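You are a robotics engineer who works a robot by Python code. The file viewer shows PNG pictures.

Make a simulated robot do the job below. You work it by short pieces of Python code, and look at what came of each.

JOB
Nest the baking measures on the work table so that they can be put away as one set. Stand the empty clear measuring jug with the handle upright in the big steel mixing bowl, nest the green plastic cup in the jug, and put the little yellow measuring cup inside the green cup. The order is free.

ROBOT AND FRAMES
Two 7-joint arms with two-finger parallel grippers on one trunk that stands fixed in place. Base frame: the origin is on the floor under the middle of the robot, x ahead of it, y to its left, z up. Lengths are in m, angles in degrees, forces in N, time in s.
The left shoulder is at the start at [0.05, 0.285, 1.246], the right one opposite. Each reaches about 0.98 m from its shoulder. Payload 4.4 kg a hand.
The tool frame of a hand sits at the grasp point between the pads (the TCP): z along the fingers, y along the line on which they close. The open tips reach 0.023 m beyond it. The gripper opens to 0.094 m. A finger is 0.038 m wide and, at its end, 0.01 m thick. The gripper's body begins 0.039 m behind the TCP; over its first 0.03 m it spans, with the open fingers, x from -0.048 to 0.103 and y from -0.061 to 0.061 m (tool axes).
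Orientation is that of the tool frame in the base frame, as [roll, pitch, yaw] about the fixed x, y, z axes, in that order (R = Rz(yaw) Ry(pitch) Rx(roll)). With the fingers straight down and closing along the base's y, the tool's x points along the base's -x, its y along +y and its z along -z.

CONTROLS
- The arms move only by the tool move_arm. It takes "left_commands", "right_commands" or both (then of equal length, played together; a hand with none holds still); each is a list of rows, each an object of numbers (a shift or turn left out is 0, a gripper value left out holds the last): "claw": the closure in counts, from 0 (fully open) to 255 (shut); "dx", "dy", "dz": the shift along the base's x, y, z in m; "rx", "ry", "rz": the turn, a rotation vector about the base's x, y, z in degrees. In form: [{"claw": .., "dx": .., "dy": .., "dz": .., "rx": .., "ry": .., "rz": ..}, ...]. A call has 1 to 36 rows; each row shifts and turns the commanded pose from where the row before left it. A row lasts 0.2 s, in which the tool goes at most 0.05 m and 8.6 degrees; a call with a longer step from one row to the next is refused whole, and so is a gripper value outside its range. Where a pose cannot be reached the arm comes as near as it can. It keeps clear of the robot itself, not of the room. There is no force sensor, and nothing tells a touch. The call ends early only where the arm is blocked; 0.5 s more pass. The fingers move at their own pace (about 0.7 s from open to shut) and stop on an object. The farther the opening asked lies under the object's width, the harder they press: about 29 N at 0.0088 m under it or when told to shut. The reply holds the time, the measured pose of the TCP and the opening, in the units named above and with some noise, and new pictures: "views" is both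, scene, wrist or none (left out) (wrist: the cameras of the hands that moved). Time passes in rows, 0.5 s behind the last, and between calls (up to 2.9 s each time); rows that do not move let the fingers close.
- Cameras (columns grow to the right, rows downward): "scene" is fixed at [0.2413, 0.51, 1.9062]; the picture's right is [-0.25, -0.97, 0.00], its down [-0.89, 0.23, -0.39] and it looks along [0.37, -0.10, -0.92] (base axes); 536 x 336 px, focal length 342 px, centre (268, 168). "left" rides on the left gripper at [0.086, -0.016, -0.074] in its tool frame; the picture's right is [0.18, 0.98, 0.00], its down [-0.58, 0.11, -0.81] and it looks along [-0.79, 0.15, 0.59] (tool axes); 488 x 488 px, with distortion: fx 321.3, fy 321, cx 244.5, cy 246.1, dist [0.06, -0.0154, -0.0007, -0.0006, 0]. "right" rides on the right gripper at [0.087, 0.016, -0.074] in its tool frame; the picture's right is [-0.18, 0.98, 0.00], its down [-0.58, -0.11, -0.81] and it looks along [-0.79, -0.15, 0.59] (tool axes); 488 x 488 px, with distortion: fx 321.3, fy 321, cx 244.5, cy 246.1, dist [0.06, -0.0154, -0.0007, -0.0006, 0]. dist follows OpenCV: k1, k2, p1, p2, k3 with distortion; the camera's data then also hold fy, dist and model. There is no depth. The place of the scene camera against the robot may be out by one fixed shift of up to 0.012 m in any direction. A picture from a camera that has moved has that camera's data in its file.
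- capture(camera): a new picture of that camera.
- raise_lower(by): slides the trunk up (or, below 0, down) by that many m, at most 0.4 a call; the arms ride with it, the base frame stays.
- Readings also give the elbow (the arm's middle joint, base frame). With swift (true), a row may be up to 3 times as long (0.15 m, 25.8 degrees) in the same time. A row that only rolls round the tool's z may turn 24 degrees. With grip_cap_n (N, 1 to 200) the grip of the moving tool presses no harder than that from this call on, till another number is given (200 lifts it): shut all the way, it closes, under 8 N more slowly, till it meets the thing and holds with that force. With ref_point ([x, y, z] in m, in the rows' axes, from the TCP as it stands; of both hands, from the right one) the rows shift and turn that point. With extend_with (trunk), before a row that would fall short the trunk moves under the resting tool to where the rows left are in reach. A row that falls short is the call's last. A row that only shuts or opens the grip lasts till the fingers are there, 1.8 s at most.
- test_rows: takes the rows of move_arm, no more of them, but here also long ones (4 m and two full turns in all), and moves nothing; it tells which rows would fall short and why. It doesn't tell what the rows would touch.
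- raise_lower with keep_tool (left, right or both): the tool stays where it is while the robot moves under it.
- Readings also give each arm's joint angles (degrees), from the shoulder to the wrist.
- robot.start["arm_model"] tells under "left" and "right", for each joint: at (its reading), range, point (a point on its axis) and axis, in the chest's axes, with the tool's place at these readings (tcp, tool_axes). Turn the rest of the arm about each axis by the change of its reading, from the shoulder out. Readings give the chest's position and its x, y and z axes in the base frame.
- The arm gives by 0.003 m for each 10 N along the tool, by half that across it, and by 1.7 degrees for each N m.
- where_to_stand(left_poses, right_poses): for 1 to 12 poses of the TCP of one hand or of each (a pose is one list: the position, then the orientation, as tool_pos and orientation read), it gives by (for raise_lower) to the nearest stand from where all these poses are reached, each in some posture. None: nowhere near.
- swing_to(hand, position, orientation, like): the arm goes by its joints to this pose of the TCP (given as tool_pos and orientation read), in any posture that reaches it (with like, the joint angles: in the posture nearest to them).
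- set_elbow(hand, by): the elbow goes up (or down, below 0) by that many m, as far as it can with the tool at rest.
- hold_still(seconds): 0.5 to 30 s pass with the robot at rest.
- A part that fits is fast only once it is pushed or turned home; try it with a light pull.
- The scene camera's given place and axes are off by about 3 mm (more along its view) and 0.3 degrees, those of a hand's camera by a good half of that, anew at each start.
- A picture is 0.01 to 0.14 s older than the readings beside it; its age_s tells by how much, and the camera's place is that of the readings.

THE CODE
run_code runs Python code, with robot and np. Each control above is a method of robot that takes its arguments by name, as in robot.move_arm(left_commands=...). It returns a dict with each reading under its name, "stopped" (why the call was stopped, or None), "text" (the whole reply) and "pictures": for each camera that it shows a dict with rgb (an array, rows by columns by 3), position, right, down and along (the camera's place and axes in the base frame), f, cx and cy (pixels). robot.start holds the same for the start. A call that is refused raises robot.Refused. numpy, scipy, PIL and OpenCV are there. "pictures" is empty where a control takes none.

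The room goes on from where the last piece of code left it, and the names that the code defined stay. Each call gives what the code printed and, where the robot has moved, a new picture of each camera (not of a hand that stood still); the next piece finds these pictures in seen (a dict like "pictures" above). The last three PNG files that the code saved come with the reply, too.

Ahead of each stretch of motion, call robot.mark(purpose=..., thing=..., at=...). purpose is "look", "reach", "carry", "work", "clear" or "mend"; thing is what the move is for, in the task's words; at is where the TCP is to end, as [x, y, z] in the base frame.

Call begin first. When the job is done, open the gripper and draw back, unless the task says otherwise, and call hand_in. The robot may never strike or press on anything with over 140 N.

Request:
begin()

```text
The code runs in /workdir/runs/start0.
clock: 0.0
left_tool_pos: [0.3605, 0.4681, 1.2424]
left_orientation: [180.0, 0.0, 180.0]
left_finger_gap: 0.0941
left_joint angles: [20.2, 102.2, 0.4, 128.4, 112.2, -98.8, 38.0]
left_elbow: [0.0366, 0.6967, 1.3357]
right_tool_pos: [0.5099, 0.0326, 1.2292]
right_orientation: [180.0, 0.0, -180.0]
right_finger_gap: 0.0939
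right_joint angles: [91.7, 10.9, -71.8, 96.3, -86.1, 108.3, -93.7]
right_elbow: [0.4658, -0.3449, 1.2645]
trunk travel left (down, up): [-0.325, 0.238]
chest position: [0.0002, 0.0004, 1.2461]
chest axes: [[1.0, 0.0, 0.0], [0.0, 1.0, 0.0], [0.0, 0.0, 1.0]]
at 0 s; pictures: scene, right, left
```

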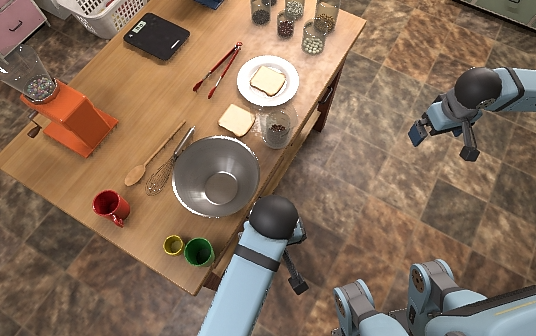

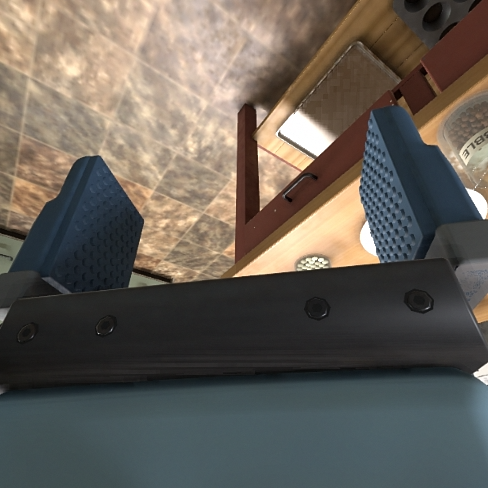

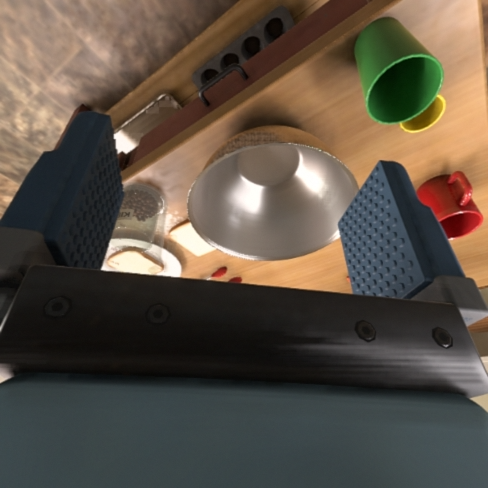

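```python
from PIL import Image
import cv2
print(robot.start.keys())
P=robot.start['pictures']
for k,v in P.items():
    print(k,{a:(b if a!='rgb' else b.shape) for a,b in v.items()})
def up(pic,box,s,name):
    im=Image.fromarray(pic['rgb'] if isinstance(pic,dict) else pic).crop(box)
    im=im.resize((im.width*s,im.height*s),Image.LANCZOS); im.save(name)
up(P['scene'],(0,0,536,336),3,'a.png')
up(P['scene'],(200,0,380,170),6,'b.png')
up(P['left'],(60,100,300,300),5,'c.png')
print(robot.start['arm_model'])
```

```text
dict_keys(['stopped', 'text', 'clock', 'left_tool_pos', 'left_orientation', 'left_finger_gap', 'left_joint angles', 'left_elbow', 'right_tool_pos', 'right_orientation', 'right_finger_gap', 'right_joint angles', 'right_elbow', 'trunk travel left (down, up)', 'chest position', 'chest axes', 'pictures', 'arm_model'])
scene {'position': array([0.2413, 0.51  , 1.9062]), 'right': array([-0.253 , -0.9675,  0.    ]), 'down': array([-0.8927,  0.2335, -0.3854]), 'along': array([ 0.3729, -0.0975, -0.9228]), 'f': 341.6, 'cx': 268.0, 'cy': 168.0, 'age_s': 0.109, 'rgb': (336, 536, 3)}
right {'position': array([0.4237, 0.0487, 1.3036]), 'right': array([ 0.1839,  0.983 , -0.    ]), 'down': array([ 0.5817, -0.1088,  0.806 ]), 'along': array([ 0.7922, -0.1483, -0.5919]), 'f': 321.3, 'cx': 244.5, 'cy': 246.1, 'fy': 321.0, 'dist': array([ 0.06  , -0.0154, -0.0007, -0.0006,  0.    ]), 'model': 'radial', 'age_s': 0.083, 'rgb': (488, 488, 3)}
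left {'position': array([0.275 , 0.4526, 1.3161]), 'right': array([-1.855e-01,  9.826e-01,  5.000e-04]), 'down': array([0.5831, 0.1096, 0.805 ]), 'along': array([ 0.7909,  0.1497, -0.5933]), 'f': 321.3, 'cx': 244.5, 'cy': 246.1, 'fy': 321.0, 'dist': array([ 0.06  , -0.0154, -0.0007, -0.0006,  0.    ]), 'model': 'radial', 'age_s': 0.095, 'rgb': (488, 488, 3)}
{'left': {'at': [20.15, 102.21, 0.43, 128.36, 112.22, -98.76, 37.95], 'range': [[-66.0, 170.0], [-23.0, 147.0], [-147.0, 147.0], [2.0, 144.0], [-164.0, 164.0], [-115.0, 115.0], [-172.0, 172.0]], 'point': [[0.05, 0.2094, 0.0], [0.05, 0.285, 0.0], [0.0408, 0.4082, 0.025], [0.0381, 0.6955, 0.0904], [0.1484, 0.633, 0.1174], [0.3603, 0.4676, 0.1588], [0.3603, 0.4676, 0.1038]], 'axis': [[0.0, -1.0, 0.0], [0.9388, 0.0, 0.3445], [0.0729, -0.9774, -0.1985], [0.3437, 0.2115, -0.9149], [-0.7793, 0.6078, -0.1523], [-0.615, -0.7885, 0.0], [-0.0001, 0.0, 1.0]], 'slides': [False, False, False, False, False, False, False], 'tcp': [0.3603, 0.4676, -0.0032], 'tool_axes': [[-1.0, 0.0, -0.0001], [0.0, 1.0, 0.0], [0.0001, 0.0, -1.0]]}, 'right': {'at': [91.71, 10.89, -71.76, 96.28, -86.14, 108.25, -93.71], 'range': [[-66.0, 170.0], [-23.0, 147.0], [-147.0, 147.0], [2.0, 144.0], [-164.0, 164.0], [-115.0, 115.0], [-172.0, 172.0]], 'point': [[0.05, -0.2094, 0.0], [0.05, -0.285, 0.0], [0.1737, -0.3088, 0.0037], [0.4657, -0.3457, 0.0187], [0.4934, -0.2261, 0.0601], [0.5102, 0.0317, 0.1452], [0.5102, 0.0317, 0.0902]], 'axis': [[0.0, -1.0, 0.0], [0.0299, 0.0, -0.9996], [0.9816, -0.1889, 0.0294], [-0.0875, -0.3074, 0.9475], [0.0615, 0.9477, 0.3131], [-0.9979, 0.0648, -0.0001], [0.0, -0.0001, -1.0]], 'slides': [False, False, False, False, False, False, False], 'tcp': [0.5102, 0.0317, -0.0168], 'tool_axes': [[-1.0, 0.0001, 0.0], [0.0001, 1.0, -0.0001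], [0.0, -0.0001, -1.0]]}}
at 0 s; pictures: a.png, b.png, c.png
```

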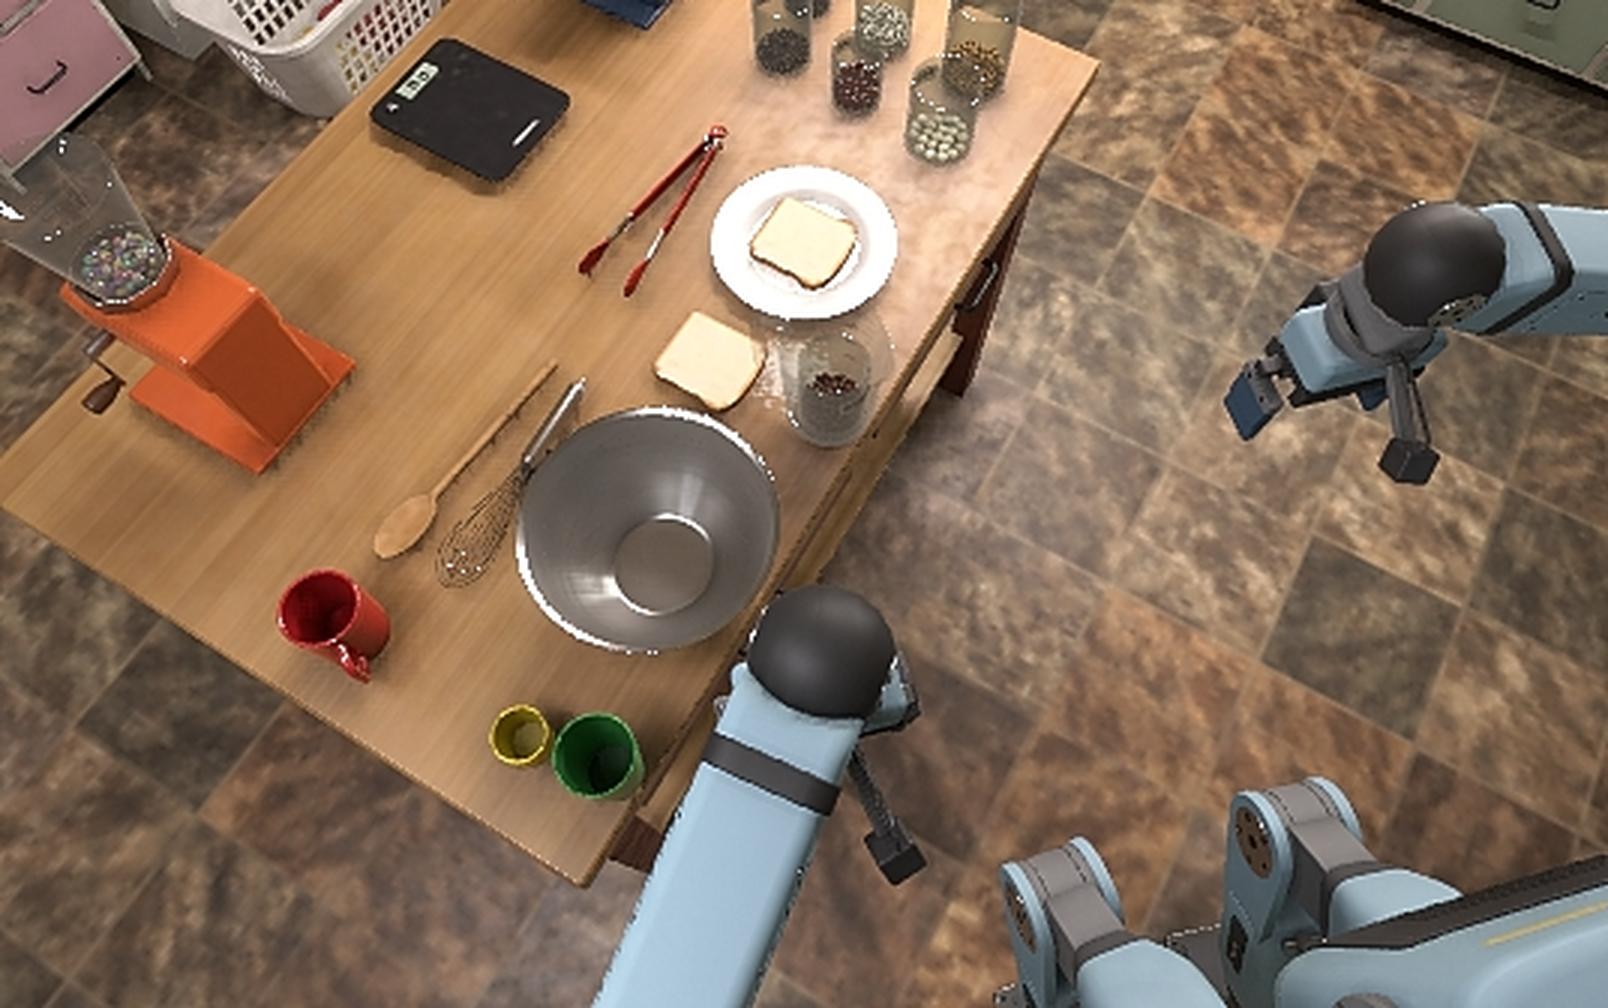

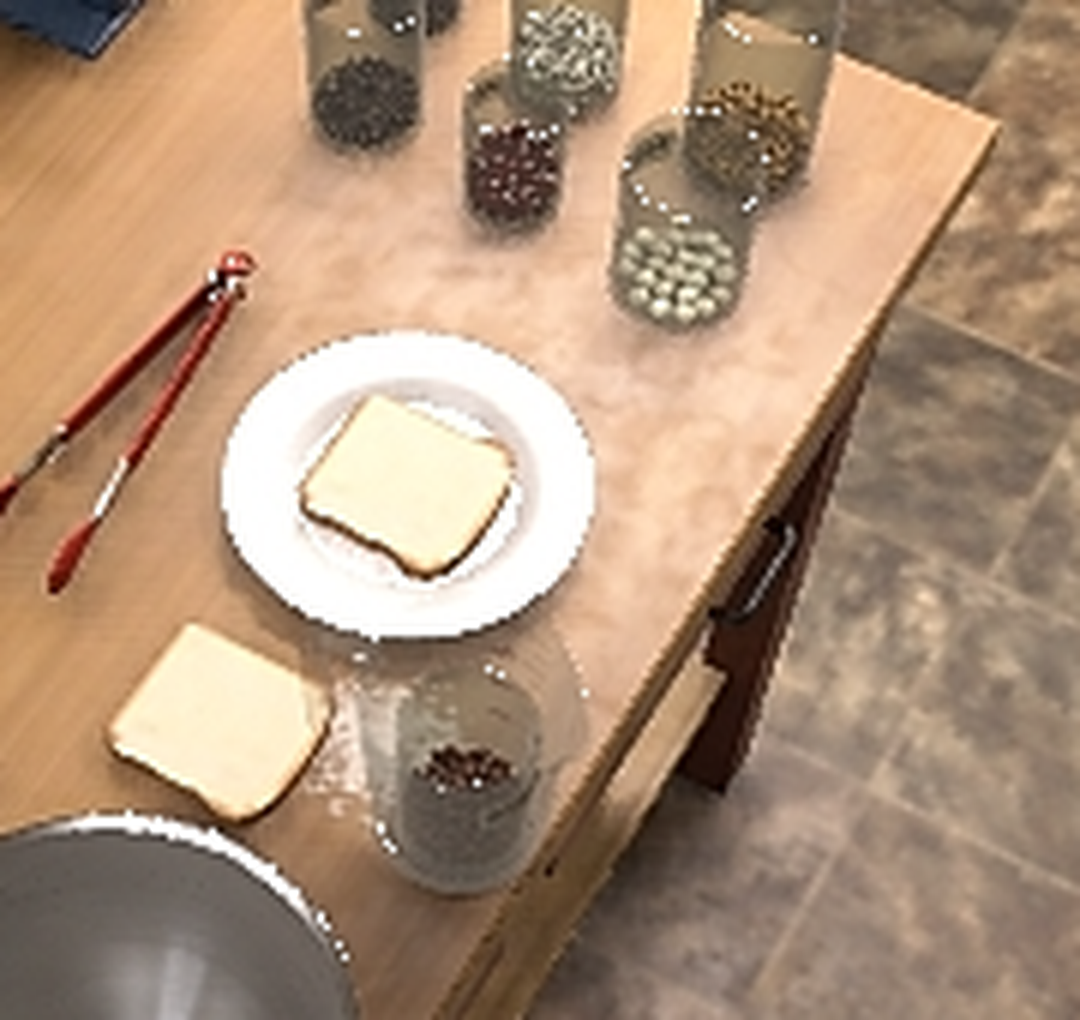

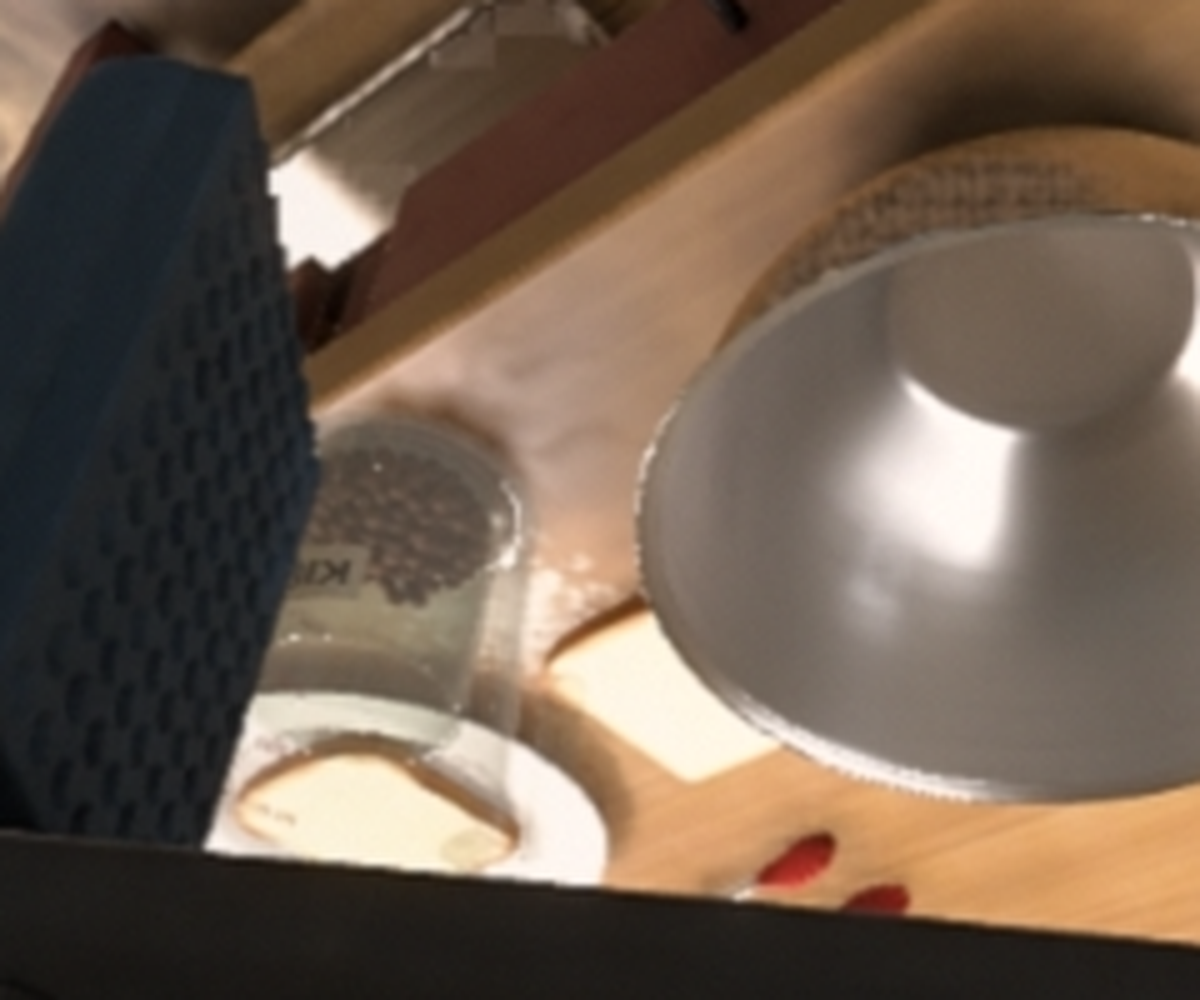

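```python
up(P['right'],(400,60,488,240),6,'a.png')
r=robot.capture(camera='scene')
print(r.keys())
acc=[r['pictures']['scene']['rgb'].astype(float)]
for i in range(5):
    acc.append(robot.capture(camera='scene')['pictures']['scene']['rgb'].astype(float))
av=np.mean(acc,0).astype(np.uint8)
up(av,(240,90,320,160),14,'b.png')
up(av,(220,0,370,70),8,'c.png')
print(r['clock'] if 'clock' in r else r['text'])
```

```text
dict_keys(['stopped', 'text', 'taken', 'pictures'])
taken
at 0 s; pictures: a.png, b.png, c.png
```

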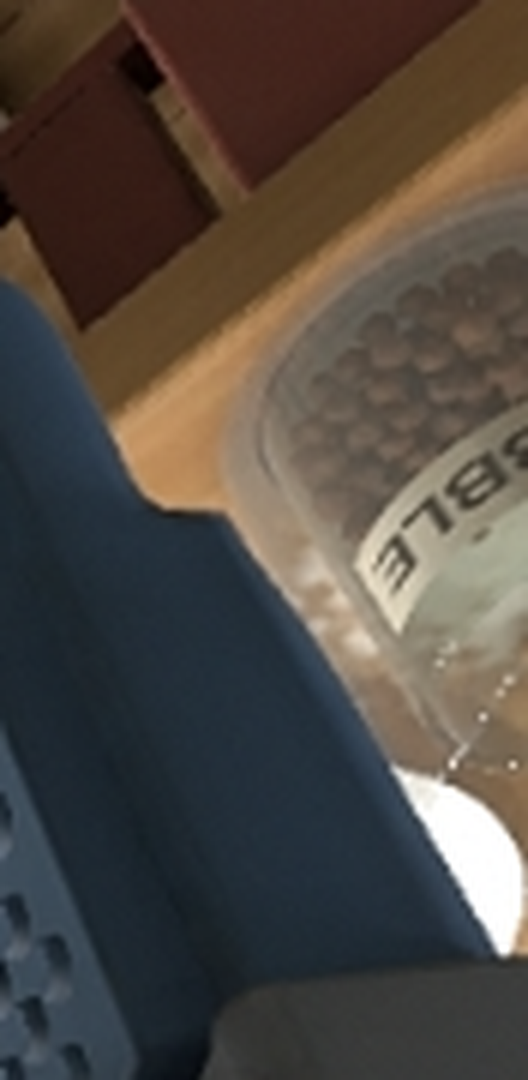

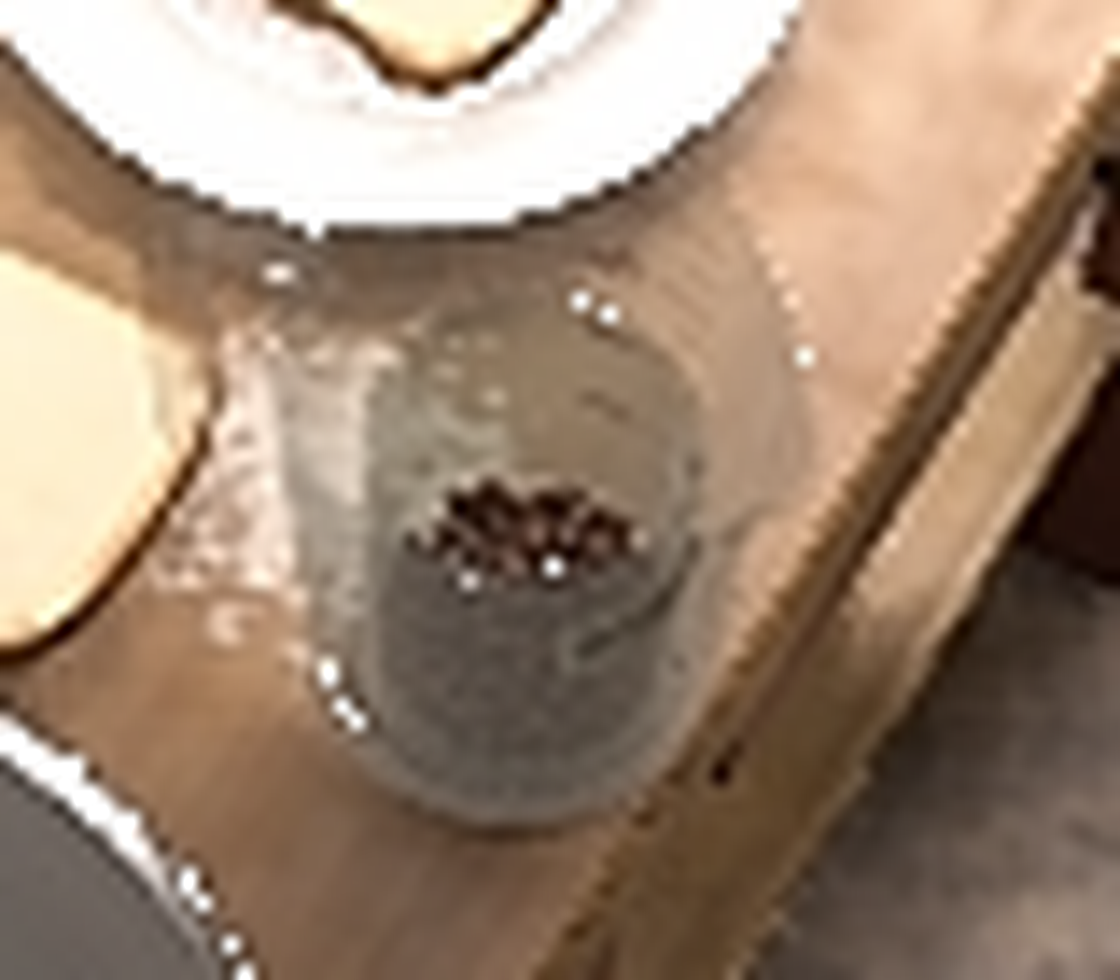

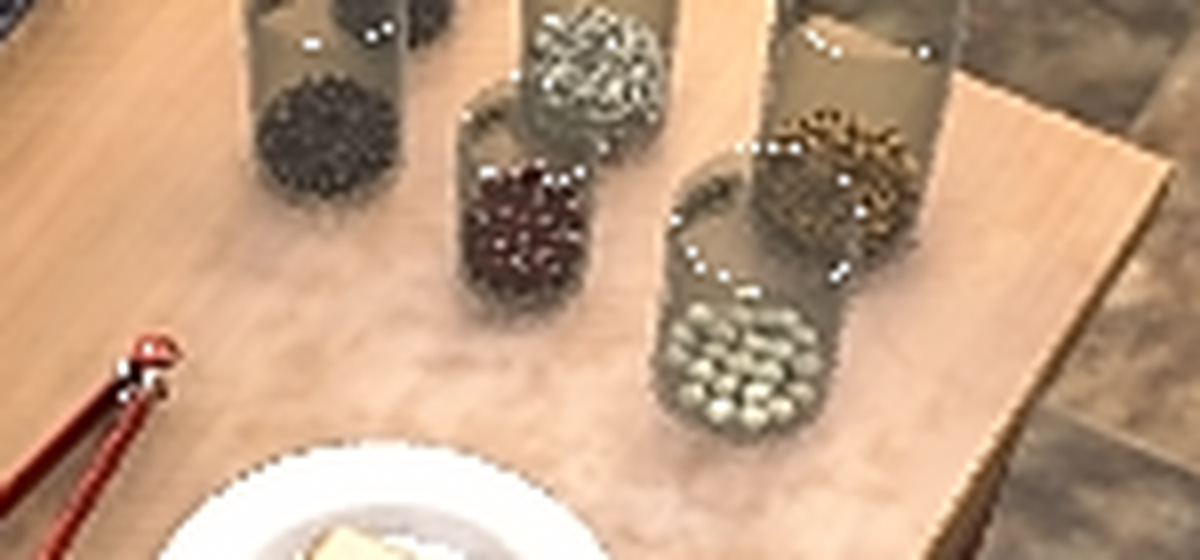

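```python
from scipy.spatial.transform import Rotation as Rot
from scipy.optimize import least_squares
def ray(pic,u,v):
    if 'dist' in pic:
        K=np.array([[pic['f'],0,pic['cx']],[0,pic['fy'],pic['cy']],[0,0,1]])
        x,y=cv2.undistortPoints(np.array([[[u,v]]],float),K,np.array(pic['dist']))[0,0]
    else:
        x=(u-pic['cx'])/pic['f']; y=(v-pic['cy'])/pic['f']
    d=np.array(pic['along'])+x*np.array(pic['right'])+y*np.array(pic['down'])
    return np.array(pic['position']),d/np.linalg.norm(d)
def onz(pic,u,v,z):
    o,d=ray(pic,u,v); return o+d*(z-o[2])/d[2]
def proj(pic,X):
    X=np.atleast_2d(X)-np.array(pic['position'])
    z=X@np.array(pic['along']); x=X@np.array(pic['right'])/z; y=X@np.array(pic['down'])/z
    if 'dist' in pic:
        k1,k2,p1,p2,k3=pic['dist']; r2=x*x+y*y; f=1+k1*r2+k2*r2**2+k3*r2**3
        x,y=x*f+2*p1*x*y+p2*(r2+2*x*x), y*f+p1*(r2+2*y*y)+2*p2*x*y
    return np.stack([pic['cx']+pic['f']*x,pic['cy']+pic.get('fy',pic['f'])*y],1)
def tri(obs):
    A=np.zeros((3,3));b=np.zeros(3)
    for pic,u,v in obs:
        o,d=ray(pic,u,v);M=np.eye(3)-np.outer(d,d);A+=M;b+=M@o
    X=np.linalg.solve(A,b)
    return X,[np.round(proj(p,X)[0]-[u,v],1) for p,u,v in obs]
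S0=dict(P['scene']);S0['rgb']=av;L0=P['left'];R0=P['right']
up(L0,(330,0,488,250),5,'a.png')
up(S0,(150,220,230,280),12,'b.png')
up(L0,(170,110,370,270),6,'c.png')
print('bowl bottom',tri([(S0,221.3,188),(L0,268,163)]))
print('green rim',tri([(S0,199,252),(L0,404,89)]))
print('red rim',tri([(S0,106.5,203),(L0,458,225)]))
print('tong tip',tri([(S0,195,89),(L0,219,271)]))
print('bread corner',tri([(S0,232,104),(L0,198,256)]))
```

```text
bowl bottom (array([0.63642832, 0.56386795, 0.85464503]), [array([ 0., -0.]), array([ 0., -0.])])
green rim (array([0.42672841, 0.65399867, 0.97111746]), [array([-0.3,  1. ]), array([-2.4,  2.1])])
red rim (array([0.63575494, 0.89243108, 0.95218635]), [array([-0.6,  1.2]), array([-2.2,  1.1])])
tong tip (array([1.07197015, 0.55513839, 0.81678435]), [array([ 6.8, -2.1]), array([9.3, 0.3])])
bread corner (array([0.93290129, 0.46169811, 0.86842434]), [array([ 0.1, -0. ]), array([ 0.2, -0. ])])
at 0 s; pictures: a.png, b.png, c.png
```

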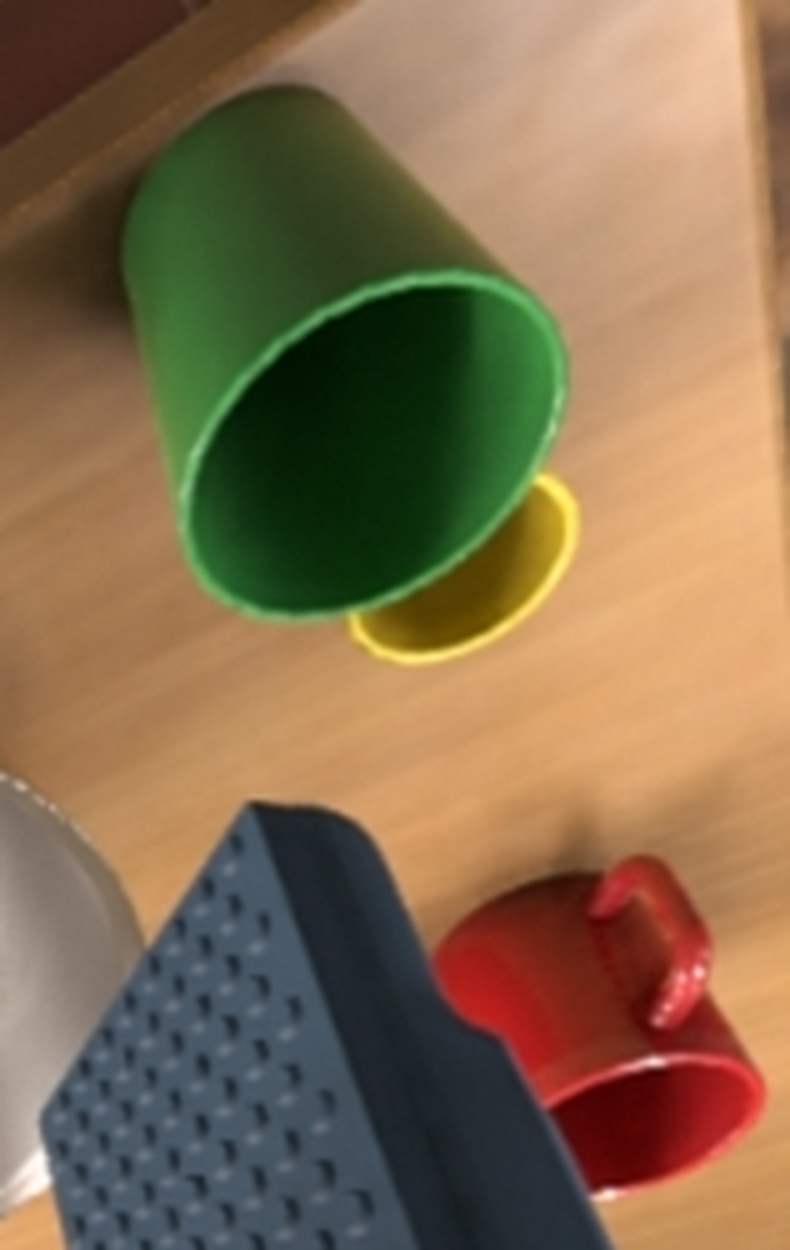

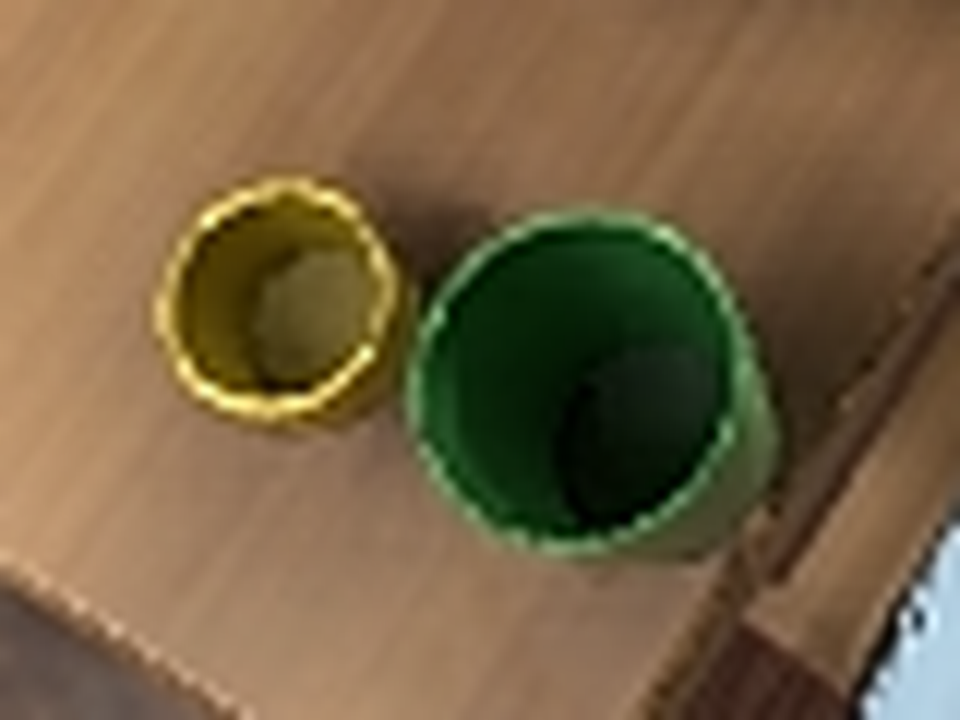

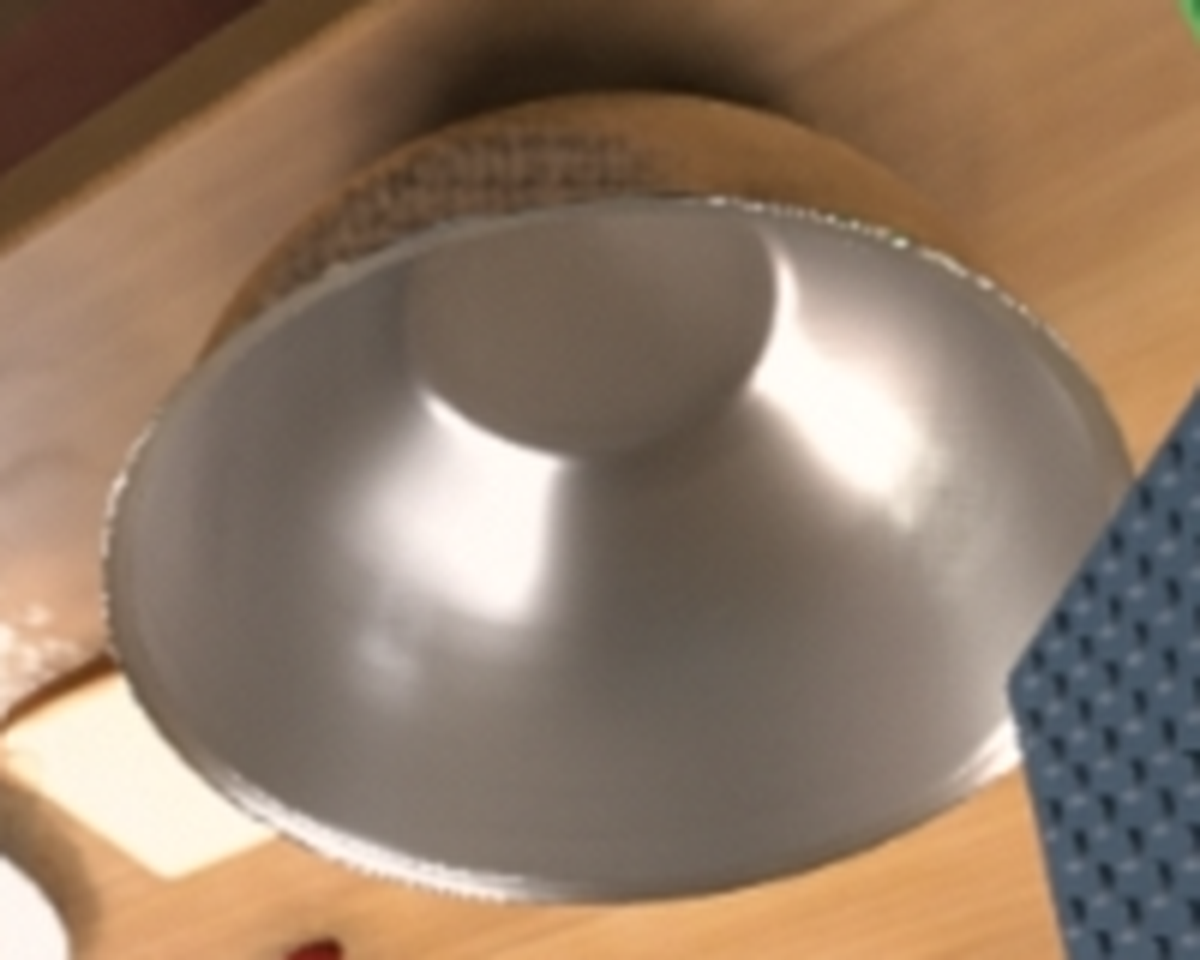

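```python
def cv(pts,box,s): return [(box[0]+x/s,box[1]+y/s) for x,y in pts]
def circ(c,r,n=180):
    a=np.linspace(0,2*np.pi,n,endpoint=False)
    return np.stack([c[0]+r*np.cos(a),c[1]+r*np.sin(a),np.full(n,c[2])],1)
def fitc(obs,x0,fixz=None,fixr=None):
    def unpack(p):
        p=list(p); 
        z=fixz if fixz is not None else p[2]; r=fixr if fixr is not None else p[3]
        return p[0],p[1],z,r
    def res(p):
        x,y,z,r=unpack(p); out=[]
        for pic,pts in obs:
            for u,v in pts:
                X=onz(pic,u,v,z); d=X[:2]-[x,y]; q=np.array([*(np.array([x,y])+d/np.linalg.norm(d)*r),z])
                t=np.array([-d[1],d[0],0])/np.linalg.norm(d)
                a,b=proj(pic,np.array([q,q+t*1e-4])); tt=(b-a)/np.linalg.norm(b-a)
                e=np.array([u,v])-a; out.append(e[0]*tt[1]-e[1]*tt[0])
        return out
    s=least_squares(res,x0,x_scale=0.01)
    return np.round(unpack(s.x),4),round(float(np.sqrt(np.mean(s.fun**2))),2)
gL=cv([(430,276),(520,298),(562,375),(535,470),(450,560),(360,608),(280,615),(205,585),(185,520),(215,420),(300,330)],(330,0),5)
gS=cv([(590,213),(690,240),(742,340),(725,450),(650,525),(560,546),(460,500),(415,390),(440,305),(510,235)],(150,220),12)
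print('green',fitc([(L0,gL),(S0,gS)],[.427,.654,.97,.04]))
yL=cv([(545,478),(574,520),(545,590),(480,640),(420,658),(370,648),(353,620)],(330,0),5)
yS=cv([(285,185),(360,215),(395,290),(365,360),(280,407),(200,385),(165,315),(200,225)],(150,220),12)
print('yellow',fitc([(L0,yL),(S0,yS)],[.48,.73,.91,.028]))
bL=cv([(720,200),(900,240),(1050,325),(1130,465),(950,820),(750,885),(550,903),(350,868),(200,775),(120,660),(103,560),(140,435),(330,268),(520,210)],(170,110),6)
bS=cv([(655,406),(740,435),(778,510),(755,600),(650,654),(570,630),(517,540),(540,465),(590,422)],(0,0),3)
print('bowl',fitc([(L0,bL),(S0,bS)],[.636,.564,.97,.13]))
bbL=cv([(410,290),(425,390),(490,440),(570,458),(680,440),(750,380),(778,290)],(170,110),6)
bbS=cv([(665,515),(700,530),(713,562),(700,597),(660,614),(627,597),(615,565),(628,530)],(0,0),3)
print('bowl bottom',fitc([(L0,bbL),(S0,bbS)],[.636,.564,.86,.05]))
accL=np.mean([robot.capture(camera='left')['pictures']['left']['rgb'] for i in range(6)],0).astype(np.uint8)
accR=np.mean([robot.capture(camera='right')['pictures']['right']['rgb'] for i in range(6)],0).astype(np.uint8)
up(accL,(95,170,195,285),10,'a.png')
up(accR,(420,80,488,230),8,'b.png')
```

```text
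green (array([0.428 , 0.6557, 0.9718, 0.0368]), 0.77)
yellow (array([0.4762, 0.7315, 0.9132, 0.0267]), 0.85)
bowl (array([0.6317, 0.5631, 0.9819, 0.1293]), 0.67)
bowl bottom (array([0.6358, 0.5641, 0.8576, 0.0548]), 0.42)
at 0 s; pictures: a.png, b.png
```

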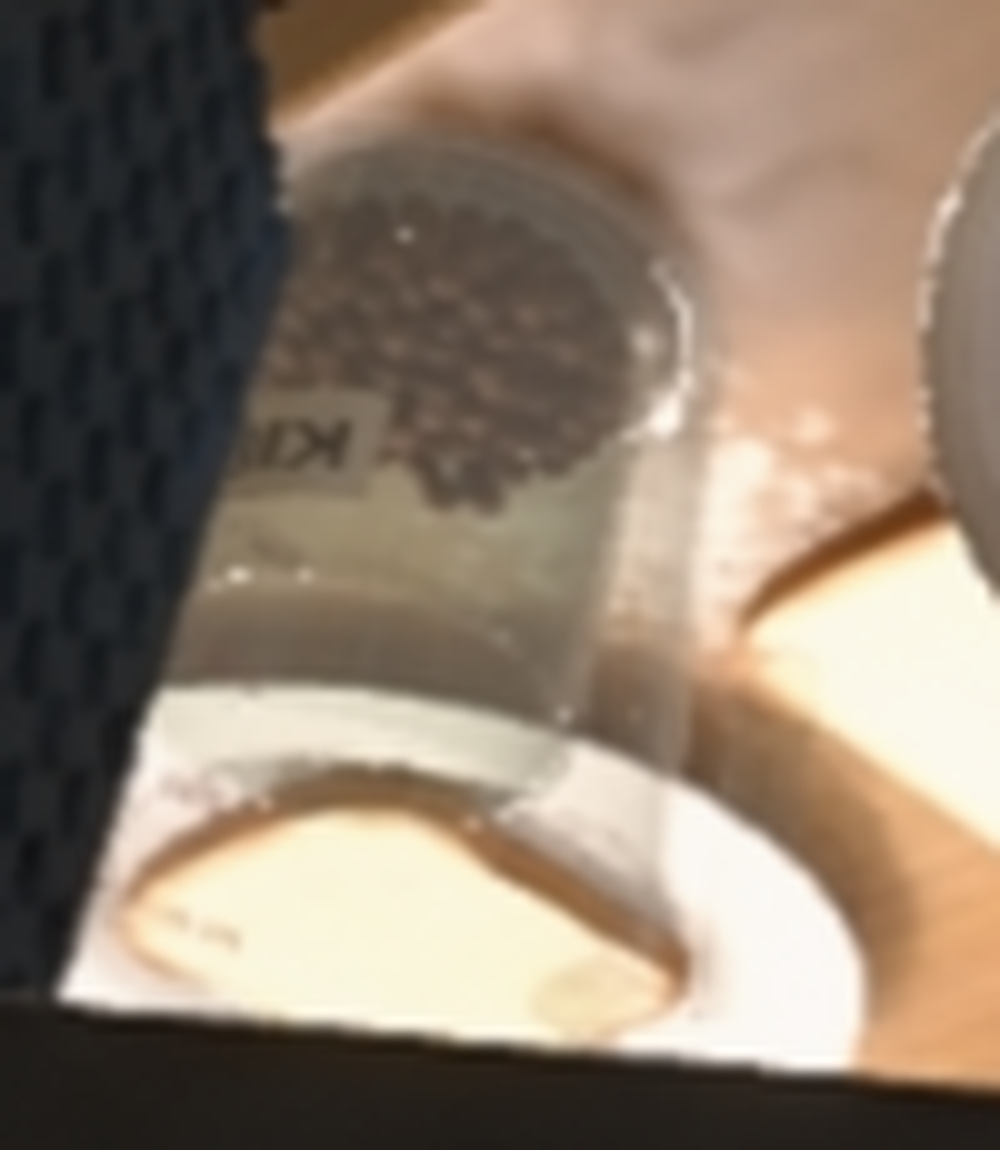

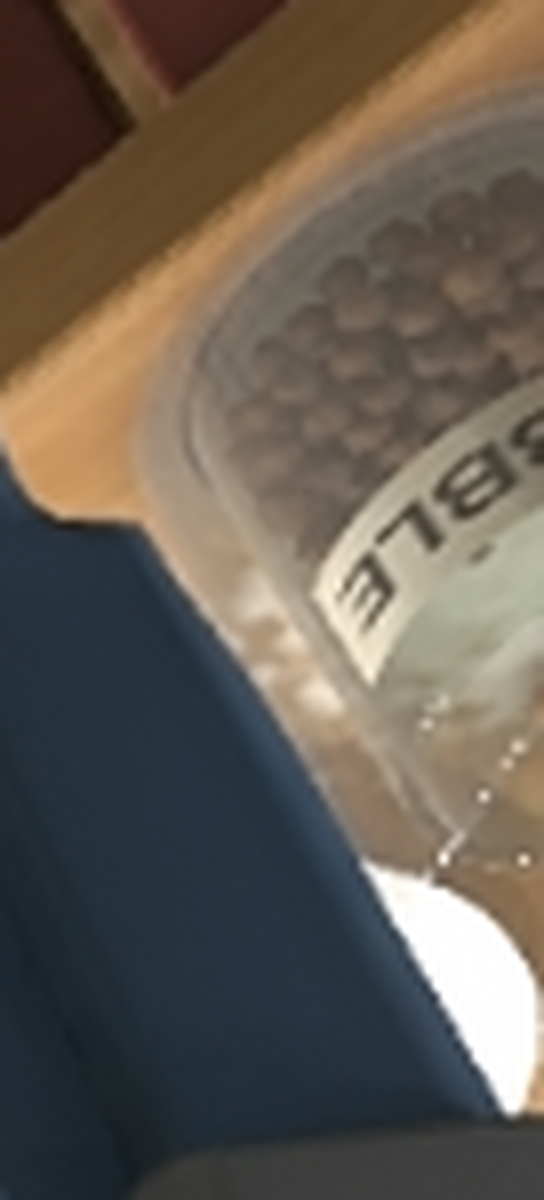

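```python
jb=cv([(310,640),(335,720),(410,795),(510,828),(610,805),(690,720),(715,620)],(240,90),14)
print('jug base',fitc([(S0,jb)],[.77,.34,.857,.05],fixz=0.857))
jr=cv([(262,380),(275,275),(320,230),(735,200),(790,295),(808,360),(812,440),(770,520),(690,600),(570,660)],(240,90),14)
for z in (.97,1.0,1.03): print('jug rim',fitc([(S0,jr)],[.77,.34,z,.06],fixz=z))
kr=cv([(368,440),(400,345),(490,295),(580,300),(660,345),(703,440),(660,530),(553,570),(470,580)],(240,90),14)
for z in (.94,.97,1.0): print('jar rim',fitc([(S0,kr)],[.77,.34,z,.04],fixz=z))
for n,(u,v) in dict(c1=(585/3,887/3),c2=(1098/3,65/3),c3=(0,505/3),handle=(240+165/14,90+370/14)).items():
    print(n,onz(S0,u,v,0.853),onz(S0,u,v,0.99))
print(robot.where_to_stand(right_poses=[[.77,.33,1.0,180,0,180]])['text'])
print(robot.where_to_stand(left_poses=[[.77,.33,1.0,180,0,180],[.77,.33,1.2,180,0,180],[.43,.655,.95,180,0,180]])['text'])
```

```text
jug base (array([0.7744, 0.3396, 0.857 , 0.0498]), 0.25)
jug rim (array([0.7781, 0.3366, 0.97  , 0.0645]), 0.73)
jug rim (array([0.7609, 0.3422, 1.    , 0.0624]), 0.73)
jug rim (array([0.7437, 0.3477, 1.03  , 0.0603]), 0.73)
jar rim (array([0.7837, 0.3345, 0.94  , 0.0387]), 0.35)
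jar rim (array([0.7669, 0.3399, 0.97  , 0.0375]), 0.35)
jar rim (array([0.75  , 0.3454, 1.    , 0.0363]), 0.35)
c1 [0.33344308 0.70400937 0.853     ] [0.32145713 0.67877268 0.99      ]
c2 [ 1.1902866  -0.15036621  0.853     ] [ 1.06684265 -0.06446594  0.99      ]
c3 [0.89217252 1.26498043 0.853     ] [0.80750718 1.16677276 0.99      ]
handle [0.87432885 0.40423311 0.853     ] [0.79198461 0.41799124 0.99      ]
by: None
by: 0.0
at 0 s; pictures: scene
```

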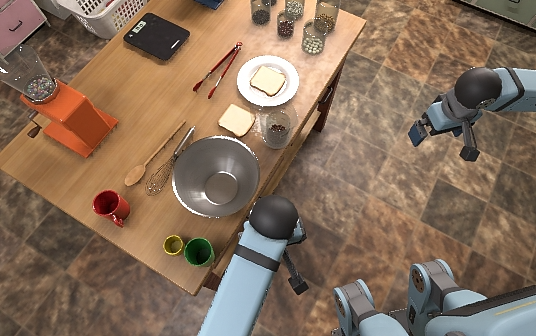

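```python
from scipy.spatial.transform import Slerp
def Rof(rpy): return Rot.from_euler('xyz',rpy,degrees=True)
def down(yaw): # fingers down; yaw 0 = start orientation
    return Rot.from_euler('z',yaw,degrees=True)*Rof([180,0,180])
cmd={'p':np.array([0.3603,0.4676,1.2429]),'R':down(0),'claw':0}
def plan(wps,vmax=0.04,wmax=7.0,blend=0.03,minrows=2,start=None):
    """wps: list of (pos,Rot or None,claw or None). One flowing path, eased at both ends."""
    st=start or cmd
    ps=[st['p']];Rs=[st['R']];cs=[st['claw']]
    for p,R,c in wps:
        ps.append(np.array(p,float));Rs.append(R if R is not None else Rs[-1]);cs.append(c if c is not None else cs[-1])
    ps=np.array(ps)
    L=[max(np.linalg.norm(ps[i+1]-ps[i])/vmax,np.degrees((Rs[i+1]*Rs[i].inv()).magnitude())/wmax,1e-3) for i in range(len(wps))]
    T=np.r_[0,np.cumsum(L)];N=2001;t=np.linspace(0,T[-1],N)
    Pp=np.stack([np.interp(t,T,ps[:,k]) for k in range(3)],1)
    w=int(blend/vmax/T[-1]*N); w=min(w,N//3)
    if w>1 and len(wps)>1:
        pad=np.r_[2*Pp[0]-Pp[w:0:-1],Pp,2*Pp[-1]-Pp[-2:-w-2:-1]]
        Pp=np.stack([np.convolve(pad[:,k],np.ones(2*w+1)/(2*w+1),'valid') for k in range(3)],1)
    sl=Slerp(T,Rot.concatenate(Rs))
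    n=max(int(np.ceil(T[-1]+1.8)),minrows)
    k=np.arange(n)+0.5; v=np.minimum(1,np.minimum(k,n-k)/1.8); s=np.cumsum(v)/v.sum()*T[-1]; s[-1]=T[-1]
    rows=[];pp=ps[0];RR=Rs[0]
    for si in s:
        p=np.array([np.interp(si,t,Pp[:,j]) for j in range(3)]);R=sl(min(si,T[-1]));c=np.interp(si,T,cs)
        d=p-pp;rv=np.degrees((R*RR.inv()).as_rotvec())
        rows.append(dict(dx=float(d[0]),dy=float(d[1]),dz=float(d[2]),rx=float(rv[0]),ry=float(rv[1]),rz=float(rv[2]),claw=int(round(c))))
        pp=p;RR=R
    return rows,dict(p=ps[-1],R=Rs[-1],claw=cs[-1])
def show(r):
    print('t',r['clock'],'stopped',r['stopped'],'pos',r['left_tool_pos'],'ori',r['left_orientation'],'gap',r['left_finger_gap'],'\n joints',r['left_joint angles'],'elbow',r['left_elbow'],'chest',r['chest position'])
    print(' err mm',np.round((np.array(r['left_tool_pos'])-cmd['p'])*1000,1),'deg',np.round(np.degrees((Rof(r['left_orientation'])*cmd['R'].inv()).as_rotvec()),2))
def go(wps,views='none',extra={},**kw):
    rows,end=plan(wps,**kw)
    r=robot.move_arm(left_commands=rows,views=views,**extra)
    cmd.update(end);show(r);return r
def test(wps,**kw):
    rows,end=plan(wps,**kw);print(len(rows),robot.test_rows(left_commands=rows)['text'])
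def cap(cam,n=5):
    ps=[robot.capture(camera=cam)['pictures'][cam] for i in range(n)]
    p=dict(ps[-1]);p['rgb']=np.mean([q['rgb'] for q in ps],0).round().astype(np.uint8)
    for k in('position','right','down','along'): p[k]=np.mean([q[k] for q in ps],0)
    return p
wp=[([0.66,0.36,1.16],down(0),0)]
test(wp)
robot.mark(purpose='reach',thing='clear measuring jug',at=[0.66,0.36,1.16])
r=go(wp)
L1=cap('left');S1=cap('scene')
up(L1,(0,0,488,300),3,'a.png')
```

```text
11 every row is in reach
t 2.7 stopped None pos [0.6602, 0.359, 1.1595] ori [180.0, -0.1, 180.0] gap 0.0941 
 joints [-51.4, 141.5, 39.8, 87.8, 122.2, -70.7, 30.3] elbow [0.3205, 0.5398, 1.4482] chest [0.0003, 0.0006, 1.2479]
 err mm [ 0.2 -1.  -0.5] deg [ 0.   0.1 -0. ]
at 3 s; pictures: scene, left, a.png
```

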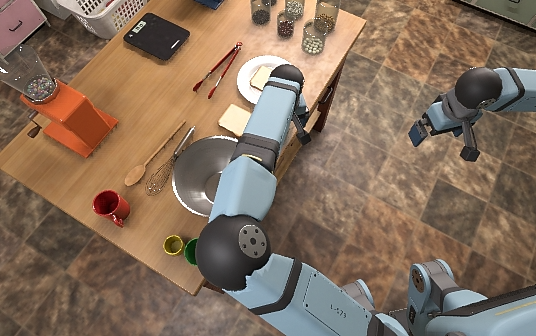

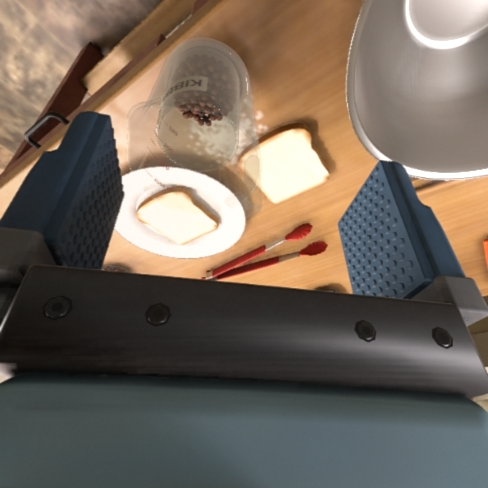

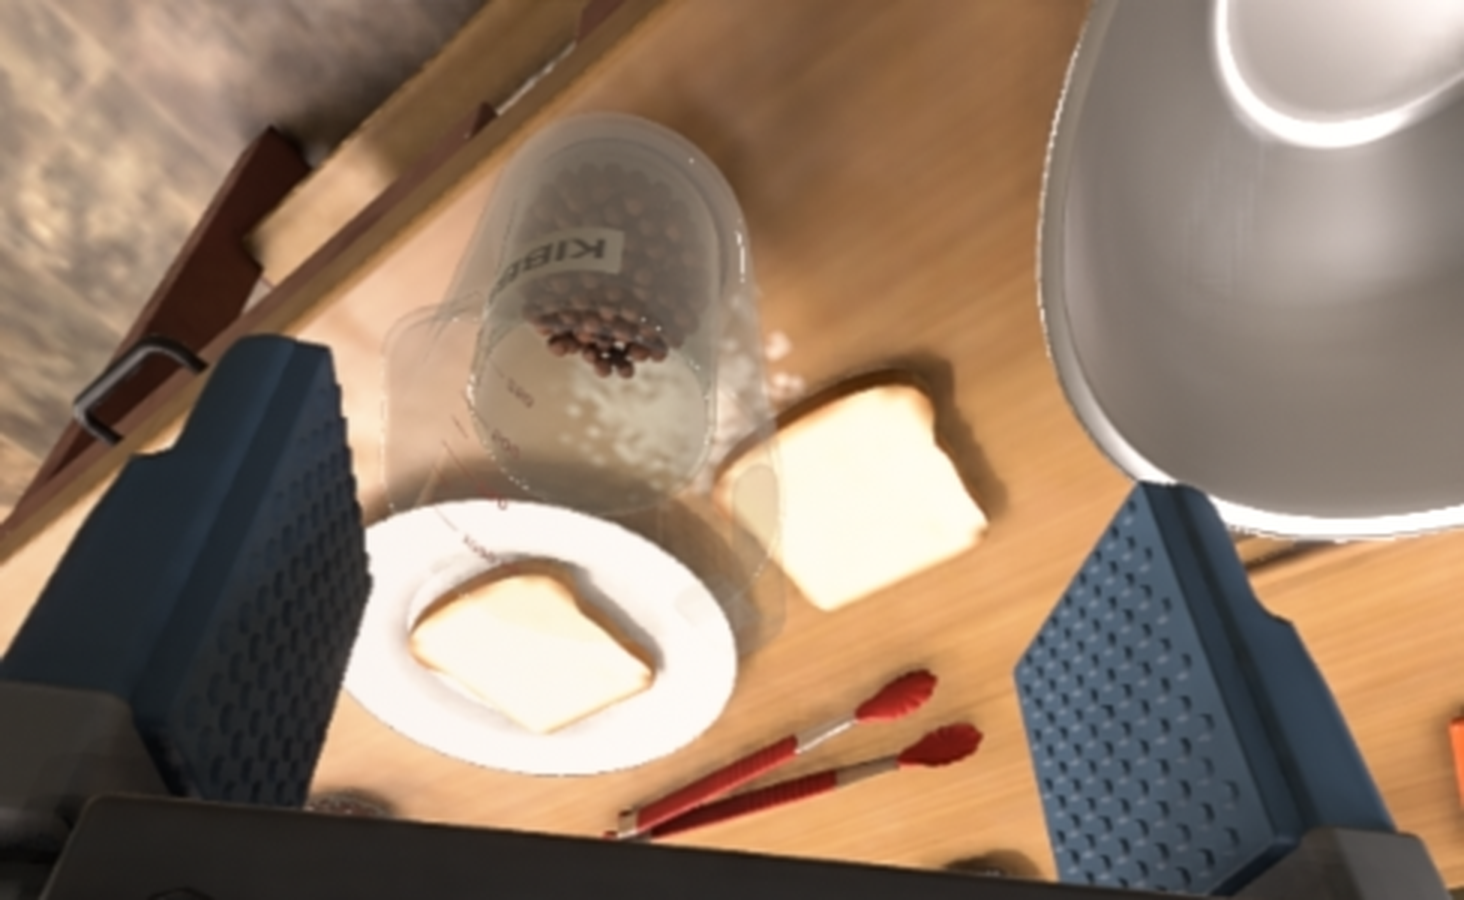

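```python
L1=cap('left',12)
def enh(pic,box,s,name,gain=2.5,sig=4,marks=None):
    im=Image.fromarray(pic['rgb']).crop(box);im=np.array(im.resize((im.width*s,im.height*s),Image.BICUBIC)).astype(np.float32)
    bl=cv2.GaussianBlur(im,(0,0),sig*s); out=np.ascontiguousarray(np.clip(0.8*bl+gain*(im-bl),0,255).astype(np.uint8))
    if marks:
        for X,col in marks:
            for u,v in proj(pic,X): cv2.circle(out,(int(round((u-box[0])*s)),int(round((v-box[1])*s))),1,col,-1)
    Image.fromarray(out).save(name)
enh(L1,(115,25,275,225),6,'a.png')
up(L1,(115,25,275,225),6,'b.png')
```

```text
at 3 s; pictures: a.png, b.png
```

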